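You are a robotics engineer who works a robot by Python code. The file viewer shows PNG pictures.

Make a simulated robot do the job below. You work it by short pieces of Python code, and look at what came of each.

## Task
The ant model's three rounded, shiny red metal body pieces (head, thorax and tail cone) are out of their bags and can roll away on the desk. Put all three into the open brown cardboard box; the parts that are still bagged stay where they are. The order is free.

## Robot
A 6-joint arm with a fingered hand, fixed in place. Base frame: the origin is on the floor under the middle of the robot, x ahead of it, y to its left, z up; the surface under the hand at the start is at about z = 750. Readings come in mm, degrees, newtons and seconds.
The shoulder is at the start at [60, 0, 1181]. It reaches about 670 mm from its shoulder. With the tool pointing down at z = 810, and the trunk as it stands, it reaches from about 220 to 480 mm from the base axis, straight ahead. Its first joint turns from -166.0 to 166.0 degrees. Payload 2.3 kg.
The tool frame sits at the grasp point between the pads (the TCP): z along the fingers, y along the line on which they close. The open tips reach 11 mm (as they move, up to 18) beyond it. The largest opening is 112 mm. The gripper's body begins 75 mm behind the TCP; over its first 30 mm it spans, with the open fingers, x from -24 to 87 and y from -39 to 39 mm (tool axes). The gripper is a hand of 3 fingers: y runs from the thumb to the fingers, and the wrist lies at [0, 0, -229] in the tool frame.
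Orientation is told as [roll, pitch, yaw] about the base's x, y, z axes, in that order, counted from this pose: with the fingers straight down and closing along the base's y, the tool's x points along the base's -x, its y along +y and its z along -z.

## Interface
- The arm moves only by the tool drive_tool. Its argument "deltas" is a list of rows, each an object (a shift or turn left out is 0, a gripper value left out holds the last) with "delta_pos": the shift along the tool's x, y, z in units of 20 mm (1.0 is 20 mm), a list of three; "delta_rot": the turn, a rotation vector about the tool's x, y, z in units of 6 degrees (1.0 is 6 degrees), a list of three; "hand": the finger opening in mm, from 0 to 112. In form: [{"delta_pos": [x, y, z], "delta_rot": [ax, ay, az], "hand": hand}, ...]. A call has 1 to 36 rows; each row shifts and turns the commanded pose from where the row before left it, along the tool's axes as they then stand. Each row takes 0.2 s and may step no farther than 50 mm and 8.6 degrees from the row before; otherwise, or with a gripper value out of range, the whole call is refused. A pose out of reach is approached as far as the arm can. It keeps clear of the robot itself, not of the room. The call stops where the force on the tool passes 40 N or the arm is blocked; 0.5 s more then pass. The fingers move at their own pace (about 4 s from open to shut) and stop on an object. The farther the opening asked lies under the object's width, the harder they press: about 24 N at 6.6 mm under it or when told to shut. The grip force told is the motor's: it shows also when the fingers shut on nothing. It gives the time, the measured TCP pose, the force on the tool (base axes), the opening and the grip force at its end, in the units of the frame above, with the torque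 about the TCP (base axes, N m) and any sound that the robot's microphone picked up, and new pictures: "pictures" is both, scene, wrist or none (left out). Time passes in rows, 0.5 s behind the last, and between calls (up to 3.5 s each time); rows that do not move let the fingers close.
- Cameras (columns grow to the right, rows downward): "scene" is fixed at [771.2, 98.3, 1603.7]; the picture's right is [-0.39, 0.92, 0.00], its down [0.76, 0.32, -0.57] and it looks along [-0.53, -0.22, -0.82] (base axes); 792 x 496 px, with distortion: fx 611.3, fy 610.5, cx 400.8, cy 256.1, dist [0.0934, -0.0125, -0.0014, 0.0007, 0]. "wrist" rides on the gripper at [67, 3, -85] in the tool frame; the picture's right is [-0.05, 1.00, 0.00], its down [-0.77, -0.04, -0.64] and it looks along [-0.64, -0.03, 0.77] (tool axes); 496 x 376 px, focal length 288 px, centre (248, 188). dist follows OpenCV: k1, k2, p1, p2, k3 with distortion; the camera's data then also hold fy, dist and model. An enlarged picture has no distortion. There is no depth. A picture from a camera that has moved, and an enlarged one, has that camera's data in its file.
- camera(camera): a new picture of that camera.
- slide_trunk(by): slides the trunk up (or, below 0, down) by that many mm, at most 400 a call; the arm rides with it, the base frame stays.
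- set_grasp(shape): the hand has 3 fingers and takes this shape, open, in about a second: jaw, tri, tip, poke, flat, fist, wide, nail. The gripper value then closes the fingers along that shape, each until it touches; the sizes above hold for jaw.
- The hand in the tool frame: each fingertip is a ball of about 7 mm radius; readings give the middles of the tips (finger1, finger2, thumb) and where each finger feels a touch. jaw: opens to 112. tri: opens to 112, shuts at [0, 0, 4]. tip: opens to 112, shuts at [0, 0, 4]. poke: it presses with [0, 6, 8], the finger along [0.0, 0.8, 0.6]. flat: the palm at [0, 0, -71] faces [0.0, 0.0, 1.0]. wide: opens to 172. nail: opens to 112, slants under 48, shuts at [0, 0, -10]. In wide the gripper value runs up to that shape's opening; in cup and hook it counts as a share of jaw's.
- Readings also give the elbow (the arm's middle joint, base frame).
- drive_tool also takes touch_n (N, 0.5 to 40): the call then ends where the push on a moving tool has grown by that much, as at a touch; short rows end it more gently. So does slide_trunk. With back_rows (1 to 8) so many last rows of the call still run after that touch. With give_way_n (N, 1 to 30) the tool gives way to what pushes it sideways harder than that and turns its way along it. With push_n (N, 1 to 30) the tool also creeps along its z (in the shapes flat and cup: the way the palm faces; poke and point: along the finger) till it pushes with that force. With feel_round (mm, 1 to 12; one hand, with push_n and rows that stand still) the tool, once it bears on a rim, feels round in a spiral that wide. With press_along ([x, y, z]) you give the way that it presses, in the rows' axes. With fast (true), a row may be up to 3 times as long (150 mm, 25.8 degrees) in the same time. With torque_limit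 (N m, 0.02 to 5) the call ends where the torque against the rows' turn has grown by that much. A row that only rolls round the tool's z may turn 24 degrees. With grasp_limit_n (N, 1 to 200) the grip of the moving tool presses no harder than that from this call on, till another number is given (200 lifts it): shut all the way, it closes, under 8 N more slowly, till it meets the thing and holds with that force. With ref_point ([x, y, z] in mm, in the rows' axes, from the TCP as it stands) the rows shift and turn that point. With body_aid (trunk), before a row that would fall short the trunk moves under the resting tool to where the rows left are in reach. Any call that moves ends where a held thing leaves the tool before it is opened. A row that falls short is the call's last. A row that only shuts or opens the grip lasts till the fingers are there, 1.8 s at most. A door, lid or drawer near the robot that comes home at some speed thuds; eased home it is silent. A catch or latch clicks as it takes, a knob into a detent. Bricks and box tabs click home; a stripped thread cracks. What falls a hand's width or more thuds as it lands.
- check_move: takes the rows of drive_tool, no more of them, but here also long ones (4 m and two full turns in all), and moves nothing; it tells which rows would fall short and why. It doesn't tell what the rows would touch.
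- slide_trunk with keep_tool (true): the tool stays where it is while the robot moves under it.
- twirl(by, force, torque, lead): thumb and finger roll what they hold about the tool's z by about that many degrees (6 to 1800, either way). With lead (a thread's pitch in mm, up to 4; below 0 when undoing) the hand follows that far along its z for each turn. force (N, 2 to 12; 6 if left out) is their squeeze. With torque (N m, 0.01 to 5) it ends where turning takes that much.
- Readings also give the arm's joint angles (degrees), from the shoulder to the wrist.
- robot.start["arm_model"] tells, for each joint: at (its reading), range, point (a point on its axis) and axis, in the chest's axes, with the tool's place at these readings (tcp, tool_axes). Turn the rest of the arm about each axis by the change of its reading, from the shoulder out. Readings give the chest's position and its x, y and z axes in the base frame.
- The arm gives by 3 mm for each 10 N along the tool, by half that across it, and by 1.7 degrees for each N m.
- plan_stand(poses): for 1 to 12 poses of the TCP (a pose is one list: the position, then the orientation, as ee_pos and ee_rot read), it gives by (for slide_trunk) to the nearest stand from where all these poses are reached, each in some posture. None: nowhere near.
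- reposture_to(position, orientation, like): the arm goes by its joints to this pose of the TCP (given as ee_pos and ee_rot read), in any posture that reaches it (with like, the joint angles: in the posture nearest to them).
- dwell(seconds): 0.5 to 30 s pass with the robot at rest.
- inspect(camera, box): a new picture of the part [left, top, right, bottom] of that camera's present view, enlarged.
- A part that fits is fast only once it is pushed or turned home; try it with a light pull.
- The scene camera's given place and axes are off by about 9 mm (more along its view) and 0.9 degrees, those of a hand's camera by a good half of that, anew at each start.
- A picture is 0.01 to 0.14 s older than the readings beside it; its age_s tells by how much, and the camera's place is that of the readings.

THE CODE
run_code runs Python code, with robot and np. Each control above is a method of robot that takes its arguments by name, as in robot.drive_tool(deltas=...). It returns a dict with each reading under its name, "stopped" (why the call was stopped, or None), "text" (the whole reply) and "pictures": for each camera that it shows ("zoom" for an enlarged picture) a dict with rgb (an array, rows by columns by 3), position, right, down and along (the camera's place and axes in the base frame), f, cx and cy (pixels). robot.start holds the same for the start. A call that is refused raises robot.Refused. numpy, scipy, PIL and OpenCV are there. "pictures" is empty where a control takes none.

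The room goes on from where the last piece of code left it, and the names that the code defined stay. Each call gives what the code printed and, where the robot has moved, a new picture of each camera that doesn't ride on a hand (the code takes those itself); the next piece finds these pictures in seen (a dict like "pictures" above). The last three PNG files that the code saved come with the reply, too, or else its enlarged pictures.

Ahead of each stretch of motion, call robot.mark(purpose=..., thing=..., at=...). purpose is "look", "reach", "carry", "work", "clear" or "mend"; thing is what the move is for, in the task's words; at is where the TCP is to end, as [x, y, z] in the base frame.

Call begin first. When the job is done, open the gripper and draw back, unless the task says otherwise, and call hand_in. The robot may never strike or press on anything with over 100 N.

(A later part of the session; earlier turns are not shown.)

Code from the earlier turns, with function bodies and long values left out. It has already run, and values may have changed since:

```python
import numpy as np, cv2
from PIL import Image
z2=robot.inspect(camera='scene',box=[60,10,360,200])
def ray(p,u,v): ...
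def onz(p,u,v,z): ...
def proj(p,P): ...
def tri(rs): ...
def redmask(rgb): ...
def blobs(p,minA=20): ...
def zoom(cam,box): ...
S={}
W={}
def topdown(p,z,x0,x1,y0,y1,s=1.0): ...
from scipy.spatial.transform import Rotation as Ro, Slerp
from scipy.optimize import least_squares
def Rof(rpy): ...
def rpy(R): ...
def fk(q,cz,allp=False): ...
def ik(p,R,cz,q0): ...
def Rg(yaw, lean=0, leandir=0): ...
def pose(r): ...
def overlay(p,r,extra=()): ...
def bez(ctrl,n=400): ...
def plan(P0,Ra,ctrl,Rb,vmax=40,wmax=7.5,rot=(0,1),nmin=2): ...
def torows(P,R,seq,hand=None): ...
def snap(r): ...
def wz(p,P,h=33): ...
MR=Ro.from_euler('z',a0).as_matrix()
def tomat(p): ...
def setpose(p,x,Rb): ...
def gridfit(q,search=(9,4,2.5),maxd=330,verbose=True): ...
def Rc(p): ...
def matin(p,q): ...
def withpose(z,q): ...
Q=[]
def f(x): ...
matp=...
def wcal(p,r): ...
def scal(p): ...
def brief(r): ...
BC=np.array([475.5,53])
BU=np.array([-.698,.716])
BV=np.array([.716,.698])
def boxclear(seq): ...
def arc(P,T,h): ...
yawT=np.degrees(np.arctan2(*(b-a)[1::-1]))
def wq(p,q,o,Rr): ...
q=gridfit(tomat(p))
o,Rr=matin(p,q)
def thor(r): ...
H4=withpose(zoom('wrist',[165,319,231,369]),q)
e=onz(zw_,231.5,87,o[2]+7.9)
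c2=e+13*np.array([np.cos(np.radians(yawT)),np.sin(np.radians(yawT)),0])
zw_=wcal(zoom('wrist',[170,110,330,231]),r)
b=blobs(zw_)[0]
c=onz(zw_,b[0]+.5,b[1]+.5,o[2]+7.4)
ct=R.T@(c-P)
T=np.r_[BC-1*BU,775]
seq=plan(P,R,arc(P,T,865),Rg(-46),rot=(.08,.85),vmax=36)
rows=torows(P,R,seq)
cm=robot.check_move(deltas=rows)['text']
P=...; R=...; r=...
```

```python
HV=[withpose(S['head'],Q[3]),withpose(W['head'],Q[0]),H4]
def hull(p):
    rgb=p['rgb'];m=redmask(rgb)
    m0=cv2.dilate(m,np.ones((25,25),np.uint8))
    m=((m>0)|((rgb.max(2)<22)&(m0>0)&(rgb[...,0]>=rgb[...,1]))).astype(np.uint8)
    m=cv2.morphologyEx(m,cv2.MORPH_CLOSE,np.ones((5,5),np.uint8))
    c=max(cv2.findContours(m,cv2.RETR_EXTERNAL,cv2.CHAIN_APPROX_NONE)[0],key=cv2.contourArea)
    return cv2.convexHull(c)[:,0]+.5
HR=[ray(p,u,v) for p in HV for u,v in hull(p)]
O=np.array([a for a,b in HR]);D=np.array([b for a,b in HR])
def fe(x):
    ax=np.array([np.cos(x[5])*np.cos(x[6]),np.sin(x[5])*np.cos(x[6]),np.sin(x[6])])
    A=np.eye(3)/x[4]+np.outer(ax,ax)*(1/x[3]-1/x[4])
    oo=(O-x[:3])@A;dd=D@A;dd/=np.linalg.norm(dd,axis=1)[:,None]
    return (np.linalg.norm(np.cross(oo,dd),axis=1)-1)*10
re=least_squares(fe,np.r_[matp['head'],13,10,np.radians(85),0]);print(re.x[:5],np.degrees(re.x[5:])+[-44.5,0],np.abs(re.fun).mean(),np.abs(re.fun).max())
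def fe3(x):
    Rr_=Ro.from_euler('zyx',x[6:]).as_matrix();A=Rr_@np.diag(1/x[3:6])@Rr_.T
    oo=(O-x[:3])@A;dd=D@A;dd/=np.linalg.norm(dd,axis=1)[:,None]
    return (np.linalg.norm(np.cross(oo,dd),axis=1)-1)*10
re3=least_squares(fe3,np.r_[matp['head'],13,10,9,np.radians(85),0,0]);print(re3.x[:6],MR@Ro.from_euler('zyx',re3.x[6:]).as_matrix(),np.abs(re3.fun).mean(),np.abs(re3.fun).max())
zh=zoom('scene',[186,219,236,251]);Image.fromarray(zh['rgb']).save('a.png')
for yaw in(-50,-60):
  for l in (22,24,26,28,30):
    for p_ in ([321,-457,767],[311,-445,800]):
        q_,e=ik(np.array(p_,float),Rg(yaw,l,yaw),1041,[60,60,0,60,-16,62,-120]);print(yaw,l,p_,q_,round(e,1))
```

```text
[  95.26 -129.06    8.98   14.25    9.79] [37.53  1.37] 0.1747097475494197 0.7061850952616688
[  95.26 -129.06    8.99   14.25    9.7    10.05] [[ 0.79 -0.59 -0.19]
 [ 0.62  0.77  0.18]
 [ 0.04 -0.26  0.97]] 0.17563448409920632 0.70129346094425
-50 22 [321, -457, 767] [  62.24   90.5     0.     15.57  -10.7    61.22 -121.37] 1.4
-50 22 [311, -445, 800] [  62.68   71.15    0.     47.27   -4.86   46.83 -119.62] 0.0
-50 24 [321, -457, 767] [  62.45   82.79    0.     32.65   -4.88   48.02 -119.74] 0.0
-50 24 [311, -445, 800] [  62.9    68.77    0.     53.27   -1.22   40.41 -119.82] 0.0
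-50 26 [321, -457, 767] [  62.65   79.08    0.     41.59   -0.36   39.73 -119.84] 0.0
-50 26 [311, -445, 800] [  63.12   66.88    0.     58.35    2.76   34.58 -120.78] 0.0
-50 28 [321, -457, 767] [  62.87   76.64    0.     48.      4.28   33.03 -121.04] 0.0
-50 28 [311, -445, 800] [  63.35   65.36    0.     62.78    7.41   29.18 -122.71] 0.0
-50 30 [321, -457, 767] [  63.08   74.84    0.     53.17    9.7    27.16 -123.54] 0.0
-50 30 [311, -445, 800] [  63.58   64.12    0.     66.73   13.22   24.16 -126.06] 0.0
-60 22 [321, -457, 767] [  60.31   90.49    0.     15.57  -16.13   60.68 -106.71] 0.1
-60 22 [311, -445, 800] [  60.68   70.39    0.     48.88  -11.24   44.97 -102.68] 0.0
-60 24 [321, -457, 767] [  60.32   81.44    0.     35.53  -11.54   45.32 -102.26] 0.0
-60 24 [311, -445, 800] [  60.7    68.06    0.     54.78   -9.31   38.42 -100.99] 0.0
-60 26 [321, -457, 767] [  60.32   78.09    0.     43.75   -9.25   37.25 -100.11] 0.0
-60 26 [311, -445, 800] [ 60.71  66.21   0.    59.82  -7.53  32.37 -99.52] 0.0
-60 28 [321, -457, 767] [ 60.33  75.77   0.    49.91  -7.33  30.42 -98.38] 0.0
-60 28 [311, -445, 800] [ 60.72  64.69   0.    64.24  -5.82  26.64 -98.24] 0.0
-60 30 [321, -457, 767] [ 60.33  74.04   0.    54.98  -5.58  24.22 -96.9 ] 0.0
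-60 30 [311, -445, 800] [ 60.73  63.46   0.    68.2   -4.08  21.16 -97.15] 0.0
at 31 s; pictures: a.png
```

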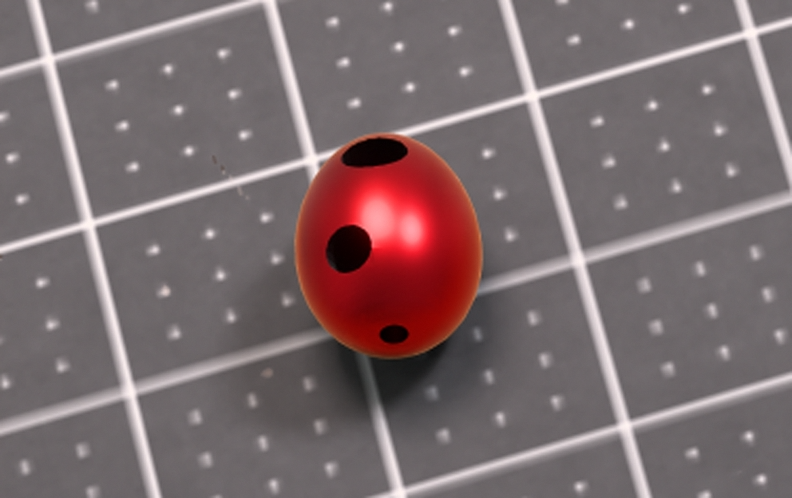

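```python
matp['head']=re.x[:3].copy()
Hc=o+Rr@matp['head'];Hc[2]=753.3+9.4;print(Hc)
RH=Rg(-53,26,-53)
TG=Hc-2*RH[:,1]-6.9*RH[:,2];print(TG)
T=TG+np.array([-3,4,26])
P,R=pose(r)
seq=plan(P,R,[[P[0],P[1],850],[P[0]-5,P[1],875],[P[0]-40,P[1]-100,860],[T[0]-15,T[1]+60,855],[T[0]-8,T[1]+12,830],T],RH,rot=(.15,.8));
hand=[30 if i<5 else 46 for i in range(len(seq))]
rows=torows(P,R,seq,hand)
cm=robot.check_move(deltas=torows(P,R,seq+[(TG,RH),(TG+[2,-3,-2],RH)]))['text'];print(len(rows),boxclear(seq),cm)
if 'every row is in reach' in cm and boxclear(seq)>12:
    robot.mark(purpose='reach',thing='head',at=TG.tolist())
    r=robot.drive_tool(deltas=rows);brief(r)
    p=wcal(snap(r),r);q=gridfit(tomat(p));o,Rr=matin(p,q);print(o,Ro.from_matrix(Rr).as_euler('xyz',degrees=True),o+Rr@matp['head'])
    Image.fromarray(overlay(p,r,[o+Rr@matp['head']])).save('a.png')
    Image.fromarray(zoom('scene',[150,170,310,270])['rgb']).save('b.png')
```

```text
[ 320.88 -456.95  762.7 ]
[ 317.46 -455.74  768.9 ]
19 17.697989360767693 every row is in reach
fingertips at the last pose, as now bent (base frame): [[331.0, -440.0, 758.0], [341.0, -455.0, 767.0], [302.0, -473.0, 762.0]]
{'stopped': None, 't': 35.5, 'ee_pos': [314.0, -452.5, 794.8], 'ee_rot': [0.1, -26.1, -52.8], 'wrist_force': [0.2, -0.6, -0.5], 'ft_torque': [0.01, -0.01, 0.0], 'finger_gap': 45.0, 'grasp_force': 0.1, 'shape': 'jaw', 'fingertips': [[9.7, 29.6, 3.7], [-9.9, 28.6, 3.8], [0.0, -30.5, 4.2]], 'joint angles': [62.6, 70.5, 0.0, 52.4, -1.2, 36.7, -115.2], "joints allow a turn about the tool's z of": [280.0, -50.0], 'chest position': [-0.8, 0.6, 1041.1]}
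pts 51 med res 0.09
[ 341.62 -297.1   753.29] [ -0.1   -0.01 -44.39] [ 319.42 -455.96  762.51]
at 35 s; pictures: scene, a.png, b.png
```

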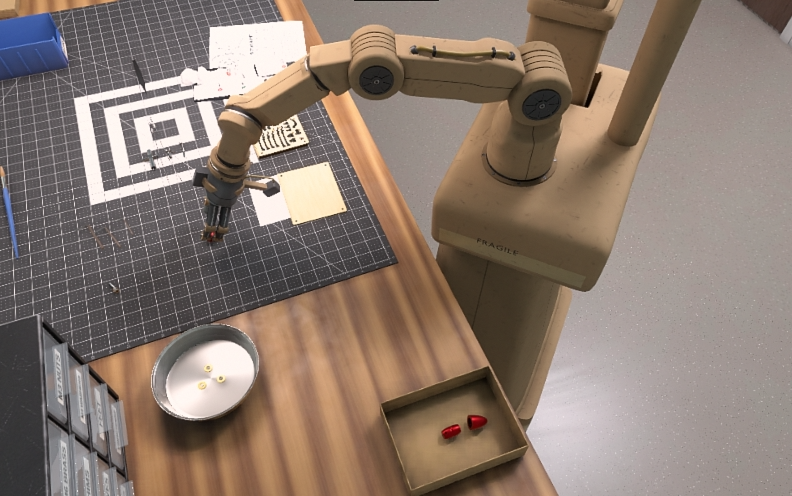

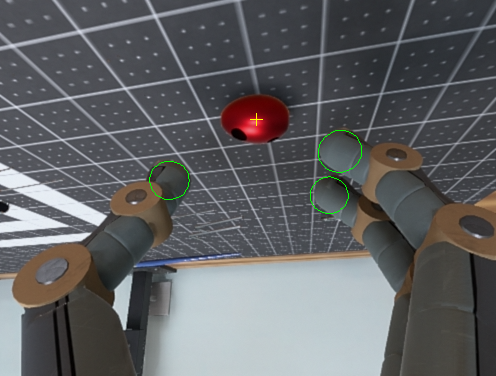

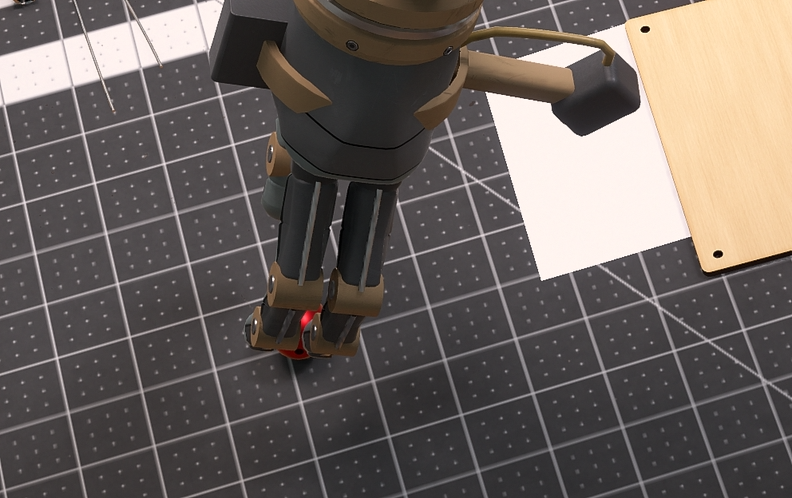

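```python
Hc=o+Rr@matp['head']
TG=Hc-1.5*RH[:,1]-6.7*RH[:,2];print(TG)
P,R=pose(r)
r=robot.drive_tool(deltas=torows(P,R,plan(P,R,[TG],RH,vmax=5)),touch_n=2.5);brief(r)
p=wcal(snap(r),r);q=gridfit(tomat(p));o,Rr=matin(p,q);P,R=pose(r);Hc=o+Rr@matp['head']
print(o,'head in tool',R.T@(Hc-P),'tips z',[(P+R@np.array(t))[2]-Hc[2]+9 for t in r['fingertips']])
zw_=wcal(zoom('wrist',[140,90,370,264]),r);b=blobs(zw_)[0];print(R.T@(onz(zw_,b[0]+.5,b[1]+.5,Hc[2])-P))
Image.fromarray(overlay(zw_,r,[Hc])).save('a.png')
Image.fromarray(zoom('scene',[165,200,261,260])['rgb']).save('b.png')
```

```text
[ 316.46 -454.51  768.53]
{'stopped': "stopped in row 9: the force on the tool changed by as much as was asked; the commanded pose now lies on the row's line, as far along as the tool got", 't': 37.9, 'ee_pos': [316.3, -453.7, 768.7], 'ee_rot': [0.2, -26.0, -53.4], 'wrist_force': [0.5, -0.2, 0.3], 'ft_torque': [0.0, -0.03, 0.03], 'finger_gap': 45.6, 'grasp_force': 0.1, 'shape': 'jaw', 'fingertips': [[9.7, 29.6, 3.7], [-9.9, 28.6, 3.8], [0.0, -30.5, 4.2]], 'touch': [[14.0, 30.4, 11.9], None, None], 'joint angles': [62.3, 75.8, 0.0, 48.0, -1.2, 35.5, -113.9], "joints allow a turn about the tool's z of": [280.0, -60.0], 'chest position': [-0.8, 0.7, 1041.1], 'stopped in row 9': "the force on the tool changed by as much as was asked; the commanded pose now lies on the row's line, as far along as the tool got"}
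pts 25 med res 0.11
[ 341.5  -297.52  752.11] head in tool [-0.11  0.66  8.51] tips z [np.float64(9.113211161635604), np.float64(17.612269404937933), np.float64(12.72746065996705)]
[-0.05  0.8   8.48]
at 38 s; pictures: scene, a.png, b.png
```

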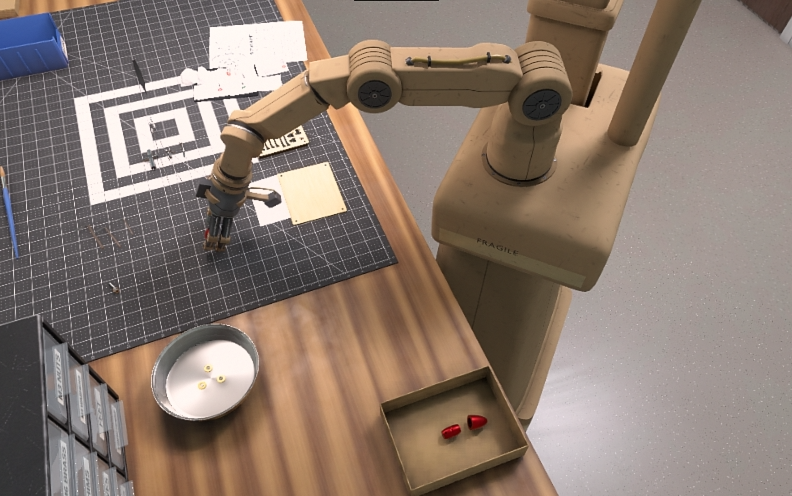

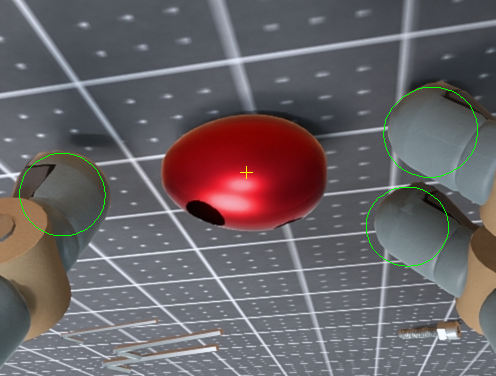

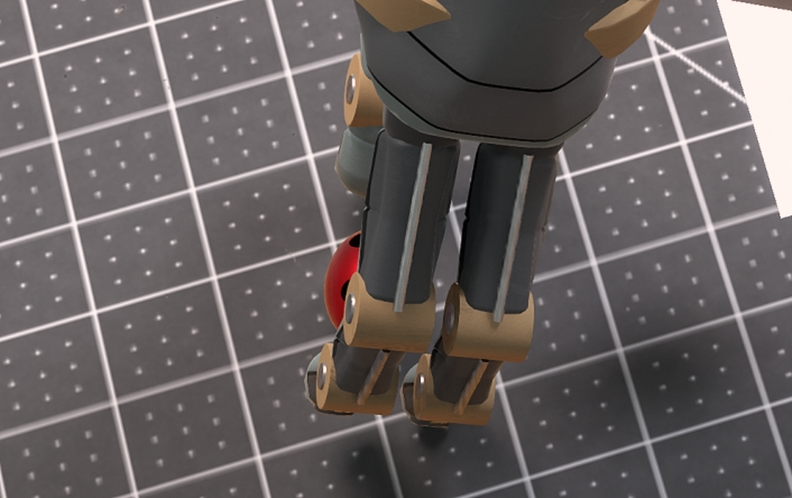

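```python
P,R=pose(r)
piv=np.array([10,19,4.])
Rn=R@Ro.from_euler('x',-5,degrees=True).as_matrix()
Pn=P+R@piv-Rn@piv+R@np.array([-0.7,-1.2,0.3])
rows=torows(P,R,plan(P,R,[Pn],Rn),40)+[{'hand':0}]
cm=robot.check_move(deltas=rows)['text'];print(cm)
if 'every row is in reach' in cm:
    r=robot.drive_tool(deltas=rows,grasp_limit_n=8);brief(r)
zw_=wcal(zoom('wrist',[140,90,370,264]),r);b=blobs(zw_)[0];P,R=pose(r);print(R.T@(onz(zw_,b[0]+.5,b[1]+.5,Hc[2])-P))
Image.fromarray(overlay(zw_,r,[Hc])).save('a.png')
Image.fromarray(zoom('scene',[165,200,261,260])['rgb']).save('b.png')
```

```text
every row is in reach
fingertips at the last pose, as now bent (base frame): [[334.0, -431.0, 762.0], [344.0, -446.0, 771.0], [293.0, -476.0, 762.0]]
{'stopped': None, 't': 40.2, 'ee_pos': [315.8, -455.4, 767.9], 'ee_rot': [5.2, -26.1, -53.3], 'wrist_force': [1.2, 0.0, 3.1], 'ft_torque': [0.04, -0.04, -0.04], 'finger_gap': 19.5, 'grasp_force': 7.8, 'shape': 'jaw', 'fingertips': [[9.6, 17.4, 6.2], [-10.1, 18.2, 4.2], [0.1, -15.8, 3.7]], 'touch': [[10.5, 16.2, 8.2], [-6.9, 13.5, 5.4], [-0.3, -9.6, 4.1]], 'joint angles': [65.1, 78.9, 0.0, 42.0, 6.7, 41.5, -125.7], "joints allow a turn about the tool's z of": [290.0, -40.0], 'chest position': [-0.8, 0.9, 1041.1]}
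[-0.72  3.92  8.31]
at 40 s; pictures: scene, a.png, b.png
```

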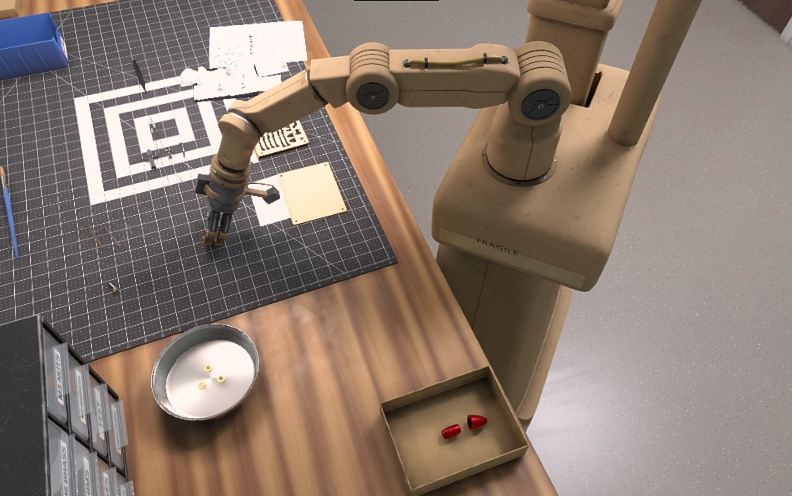

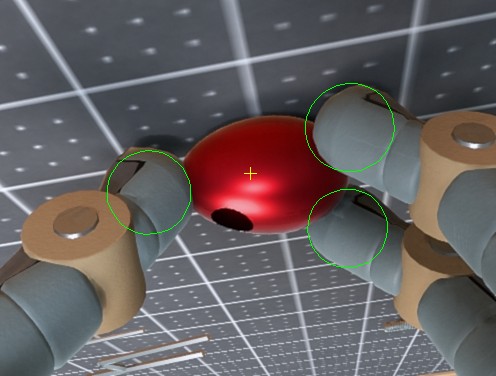

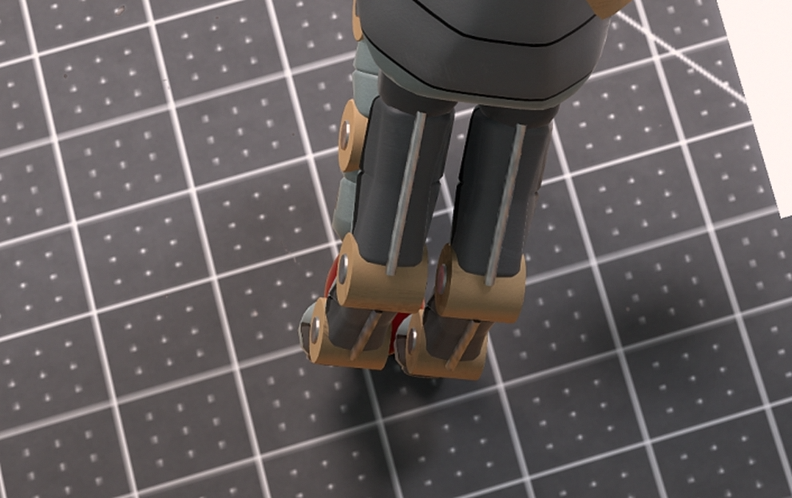

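```python
RB=Rg(-46,12,-46)@Ro.from_euler('x',-5,degrees=True).as_matrix()
TB=np.r_[BC-43*BU+1*BV,778]
robot.mark(purpose='carry',thing='head',at=[TB[0],TB[1],767])
b0=blobs(zw_)[0]
P,R=pose(r)
r=robot.drive_tool(deltas=torows(P,R,plan(P,R,[P+[0,0,8],P+[-2,4,18]],R,vmax=8)));brief(r)
zw_=wcal(zoom('wrist',[140,90,370,264]),r);b=blobs(zw_)[0];print(b0[:3],b[:3])
Image.fromarray(zw_['rgb']).save('a.png')
if r['stopped'] is None and r['finger_gap']>16 and np.hypot(b[0]-b0[0],b[1]-b0[1])<12 and all(t is not None for t in r.get('touch',[None])):
    P,R=pose(r)
    seq=plan(P,R,[[P[0]-8,P[1]+15,825],[P[0]-10,P[1]+60,850],[TB[0]-50,TB[1]-130,865],[TB[0]-5,TB[1],880],[TB[0]-3,TB[1],850],TB],RB,rot=(.1,.8),vmax=36)
    rows=torows(P,R,seq)
    cm=robot.check_move(deltas=torows(P,R,seq+[(TB-[0,0,13],RB)]))['text'];print(len(rows),boxclear(seq),cm)
    if 'every row is in reach' in cm and boxclear(seq)>12:
        r=robot.drive_tool(deltas=rows);brief(r)
        Image.fromarray(snap(r)['rgb']).save('b.png')
```

```text
{'stopped': None, 't': 41.4, 'ee_pos': [312.6, -452.7, 785.8], 'ee_rot': [4.8, -26.1, -53.4], 'wrist_force': [-0.2, 0.3, -0.5], 'ft_torque': [-0.01, 0.03, 0.01], 'finger_gap': 19.4, 'grasp_force': 6.1, 'shape': 'jaw', 'fingertips': [[9.5, 17.9, 4.4], [-10.5, 17.1, 3.4], [0.1, -15.8, 3.7]], 'touch': [[7.3, 14.6, 5.0], [-7.4, 13.8, 5.3], [-0.3, -11.8, 4.2]], 'joint angles': [65.1, 73.3, 0.0, 48.8, 7.5, 40.0, -126.0], "joints allow a turn about the tool's z of": [300.0, -40.0], 'chest position': [-0.8, 0.6, 1041.1]}
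(264.33304898998875, 174.3994076180321, 14067.5) (261.34550050795, 174.27298178467646, 14109.0)
20 19.442916531372738 every row is in reach
fingertips at the last pose, as now bent (base frame): [[511.0, 44.0, 763.0], [524.0, 29.0, 767.0], [494.0, 13.0, 763.0]]
{'stopped': None, 't': 46.6, 'ee_pos': [504.8, 23.1, 780.6], 'ee_rot': [5.1, -12.0, -45.6], 'wrist_force': [-1.4, 0.3, 0.5], 'ft_torque': [-0.01, 0.03, 0.0], 'finger_gap': 20.0, 'grasp_force': 5.9, 'shape': 'jaw', 'fingertips': [[10.3, 17.4, 5.3], [-10.5, 17.1, 3.4], [0.1, -15.8, 3.7]], 'touch': [[6.7, 14.4, 5.8], [-6.9, 13.3, 5.1], [0.1, -11.3, 3.3]], 'joint angles': [-6.1, 63.5, 0.0, 66.6, -21.4, 45.0, -43.6], "joints allow a turn about the tool's z of": [210.0, -130.0], 'chest position': [0.3, 1.1, 1040.5]}
at 47 s; pictures: scene, a.png, b.png
```

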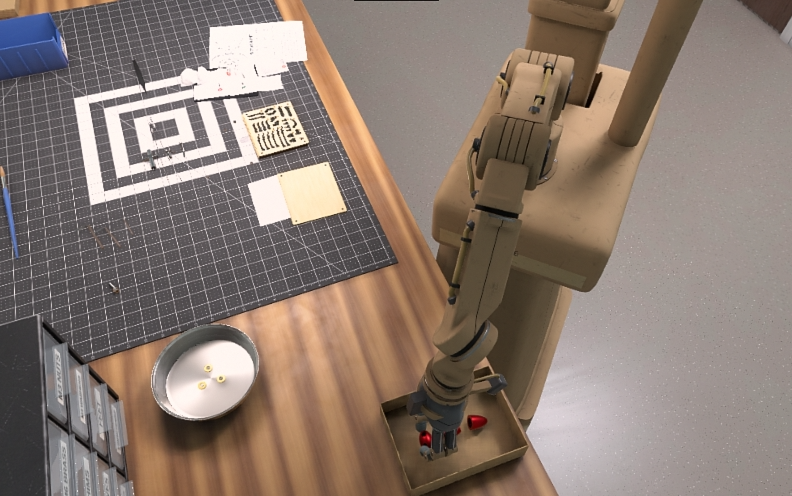

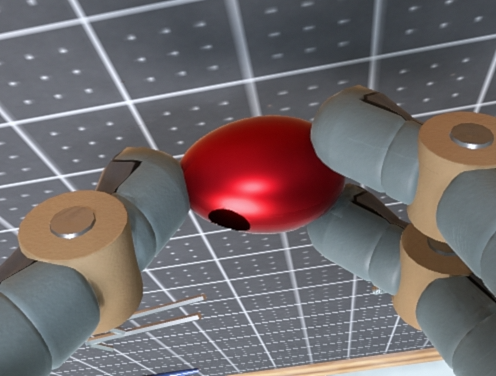

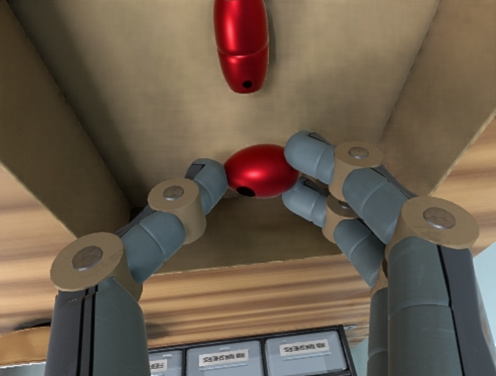

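```python
P,R=pose(r)
r=robot.drive_tool(deltas=torows(P,R,plan(P,R,[np.r_[P[:2],767]],R,vmax=4)),touch_n=1.5);brief(r)
if r['ee_pos'][2]<771:
    robot.mark(purpose='clear',thing='head',at=r['ee_pos'])
    r=robot.drive_tool(deltas=[{'hand':42}]);brief(r)
Image.fromarray(snap(r)['rgb']).save('a.png')
```

```text
{'stopped': "stopped in row 6: the force on the tool changed by as much as was asked; the commanded pose now lies on the row's line, as far along as the tool got", 't': 48.6, 'ee_pos': [503.9, 23.6, 766.6], 'ee_rot': [5.1, -12.0, -45.6], 'wrist_force': [0.1, 0.0, 1.8], 'ft_torque': [0.01, 0.0, 0.01], 'finger_gap': 20.1, 'grasp_force': 5.6, 'shape': 'jaw', 'fingertips': [[10.3, 17.4, 5.3], [-10.5, 17.1, 3.4], [0.1, -15.8, 3.7]], 'touch': [[7.0, 14.4, 5.7], [-6.6, 12.9, 5.0], [-0.4, -10.9, 4.8]], 'joint angles': [-6.2, 65.7, 0.0, 65.8, -21.3, 43.5, -42.7], "joints allow a turn about the tool's z of": [210.0, -130.0], 'chest position': [0.1, 1.1, 1040.5], 'stopped in row 6': "the force on the tool changed by as much as was asked; the commanded pose now lies on the row's line, as far along as the tool got"}
{'stopped': None, 't': 50.0, 'ee_pos': [504.0, 23.6, 766.1], 'ee_rot': [5.1, -12.0, -45.6], 'wrist_force': [-0.2, 0.0, 0.4], 'mean force': [0.11, 0.11, 0.62], 'ft_torque': [-0.01, -0.01, 0.01], 'finger_gap': 41.4, 'grasp_force': 0.2, 'shape': 'jaw', 'fingertips': [[9.6, 27.2, 4.5], [-10.0, 28.6, 4.4], [-0.1, -27.7, 4.1]], 'joint angles': [-6.2, 65.7, 0.0, 65.8, -21.3, 43.5, -42.7], "joints allow a turn about the tool's z of": [210.0, -130.0], 'chest position': [0.3, 1.1, 1040.5]}
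at 50 s; pictures: scene, a.png
```

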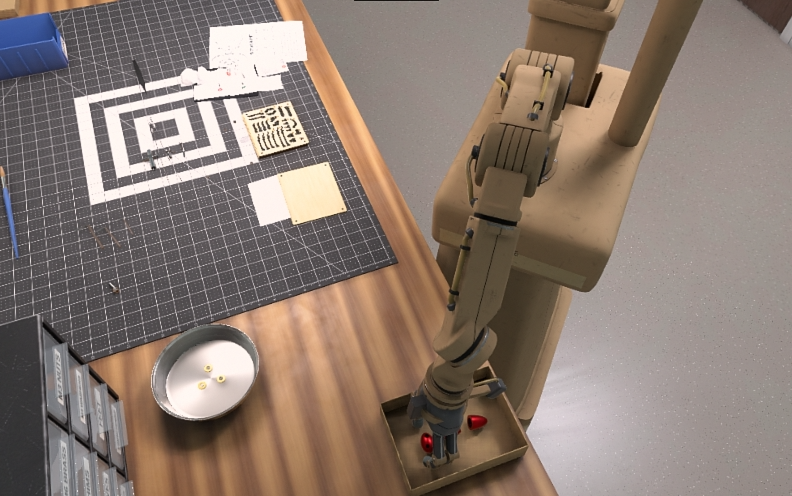

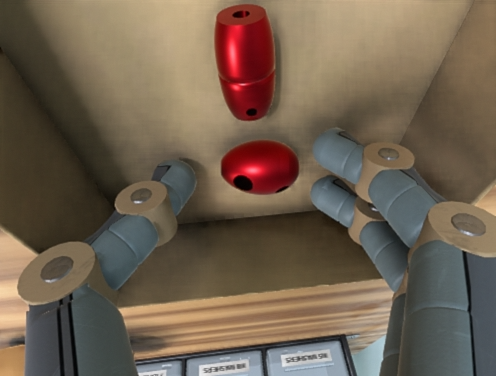

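```python
P,R=pose(r)
T=np.array([420,-70,910.])
seq=plan(P,R,[[P[0]-3,P[1],850],[P[0]-10,P[1]-5,895],T],R,vmax=26)
hand=[42 if p_[2]<850 else 112 for p_,_ in seq]
rows=torows(P,R,seq,hand)
cm=robot.check_move(deltas=rows)['text'];print(len(rows),boxclear(seq),cm)
if 'every row is in reach' in cm and boxclear(seq)>10:
    robot.mark(purpose='clear',thing='head',at=T.tolist())
    r=robot.drive_tool(deltas=rows);brief(r)
Image.fromarray(zoom('scene',[350,350,570,496])['rgb']).save('a.png')
Image.fromarray(np.vstack([z2['pictures']['zoom']['rgb'],zoom('scene',[60,10,360,200])['rgb']])).save('b.png')
```

```text
12 13.16185951761035 every row is in reach
fingertips at the last pose, as now bent (base frame): [[433.0, -43.0, 907.0], [447.0, -56.0, 912.0], [401.0, -89.0, 905.0]]
{'stopped': None, 't': 52.9, 'ee_pos': [419.8, -67.4, 911.0], 'ee_rot': [5.2, -12.0, -45.6], 'wrist_force': [0.9, -0.2, -0.5], 'ft_torque': [0.01, 0.02, 0.01], 'finger_gap': 112.2, 'grasp_force': 0.0, 'shape': 'jaw', 'fingertips': [[10.0, 62.3, 5.3], [-9.3, 63.0, 5.0], [0.3, -64.3, 4.0]], 'joint angles': [9.1, 26.0, 0.0, 100.0, -16.9, 48.1, -63.8], "joints allow a turn about the tool's z of": [230.0, -110.0], 'chest position': [-0.1, 0.8, 1040.5]}
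at 53 s; pictures: scene, a.png, b.png
```

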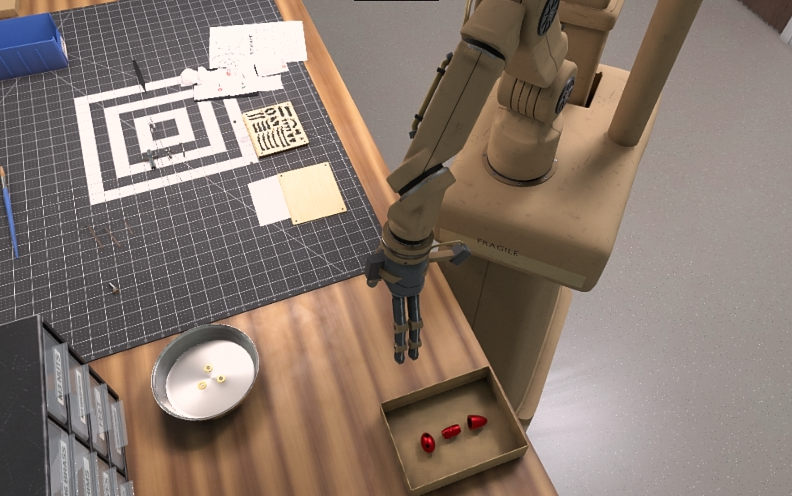

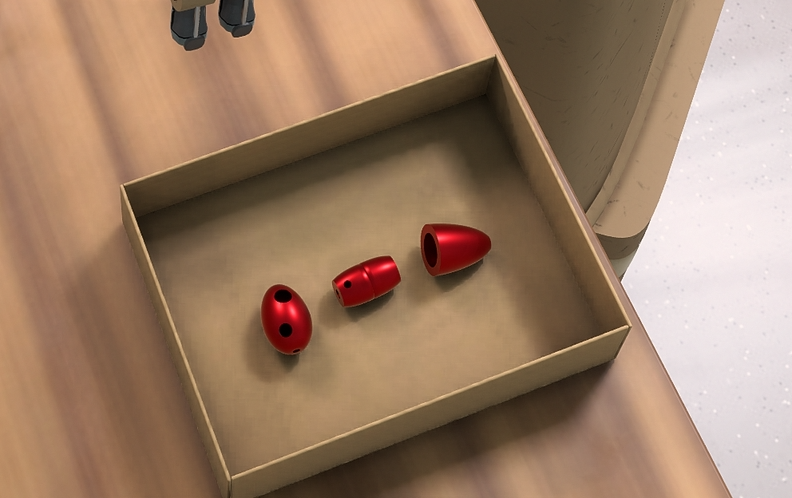

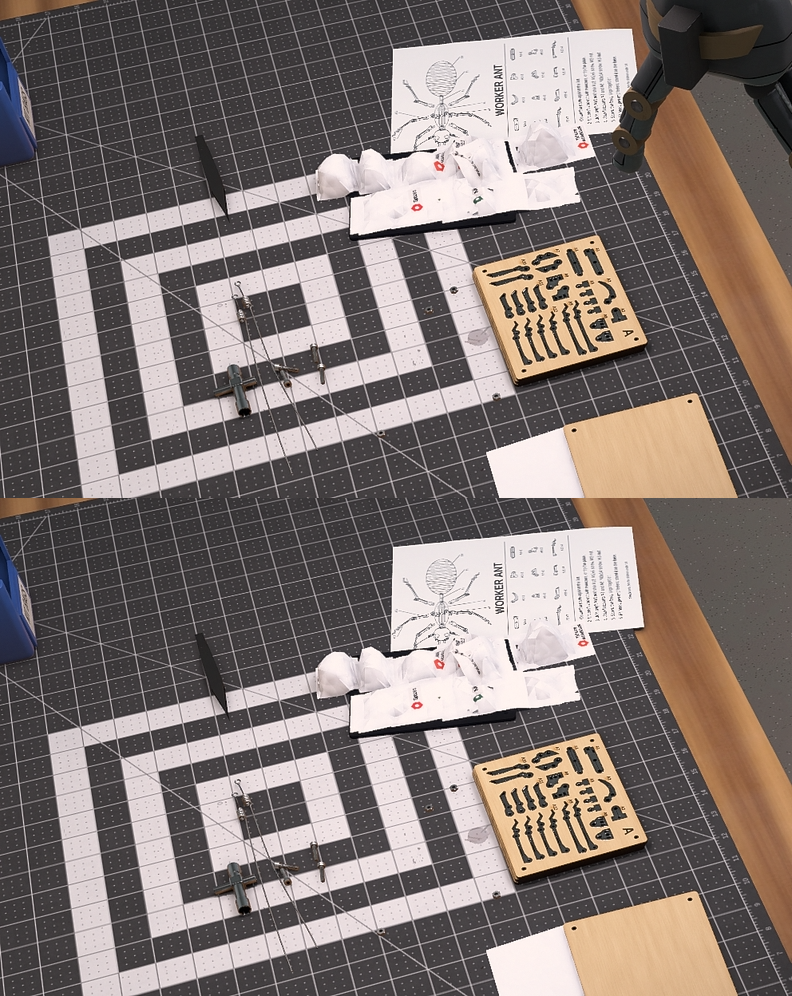

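Request:
hand_in()

```text
Handed in.
```

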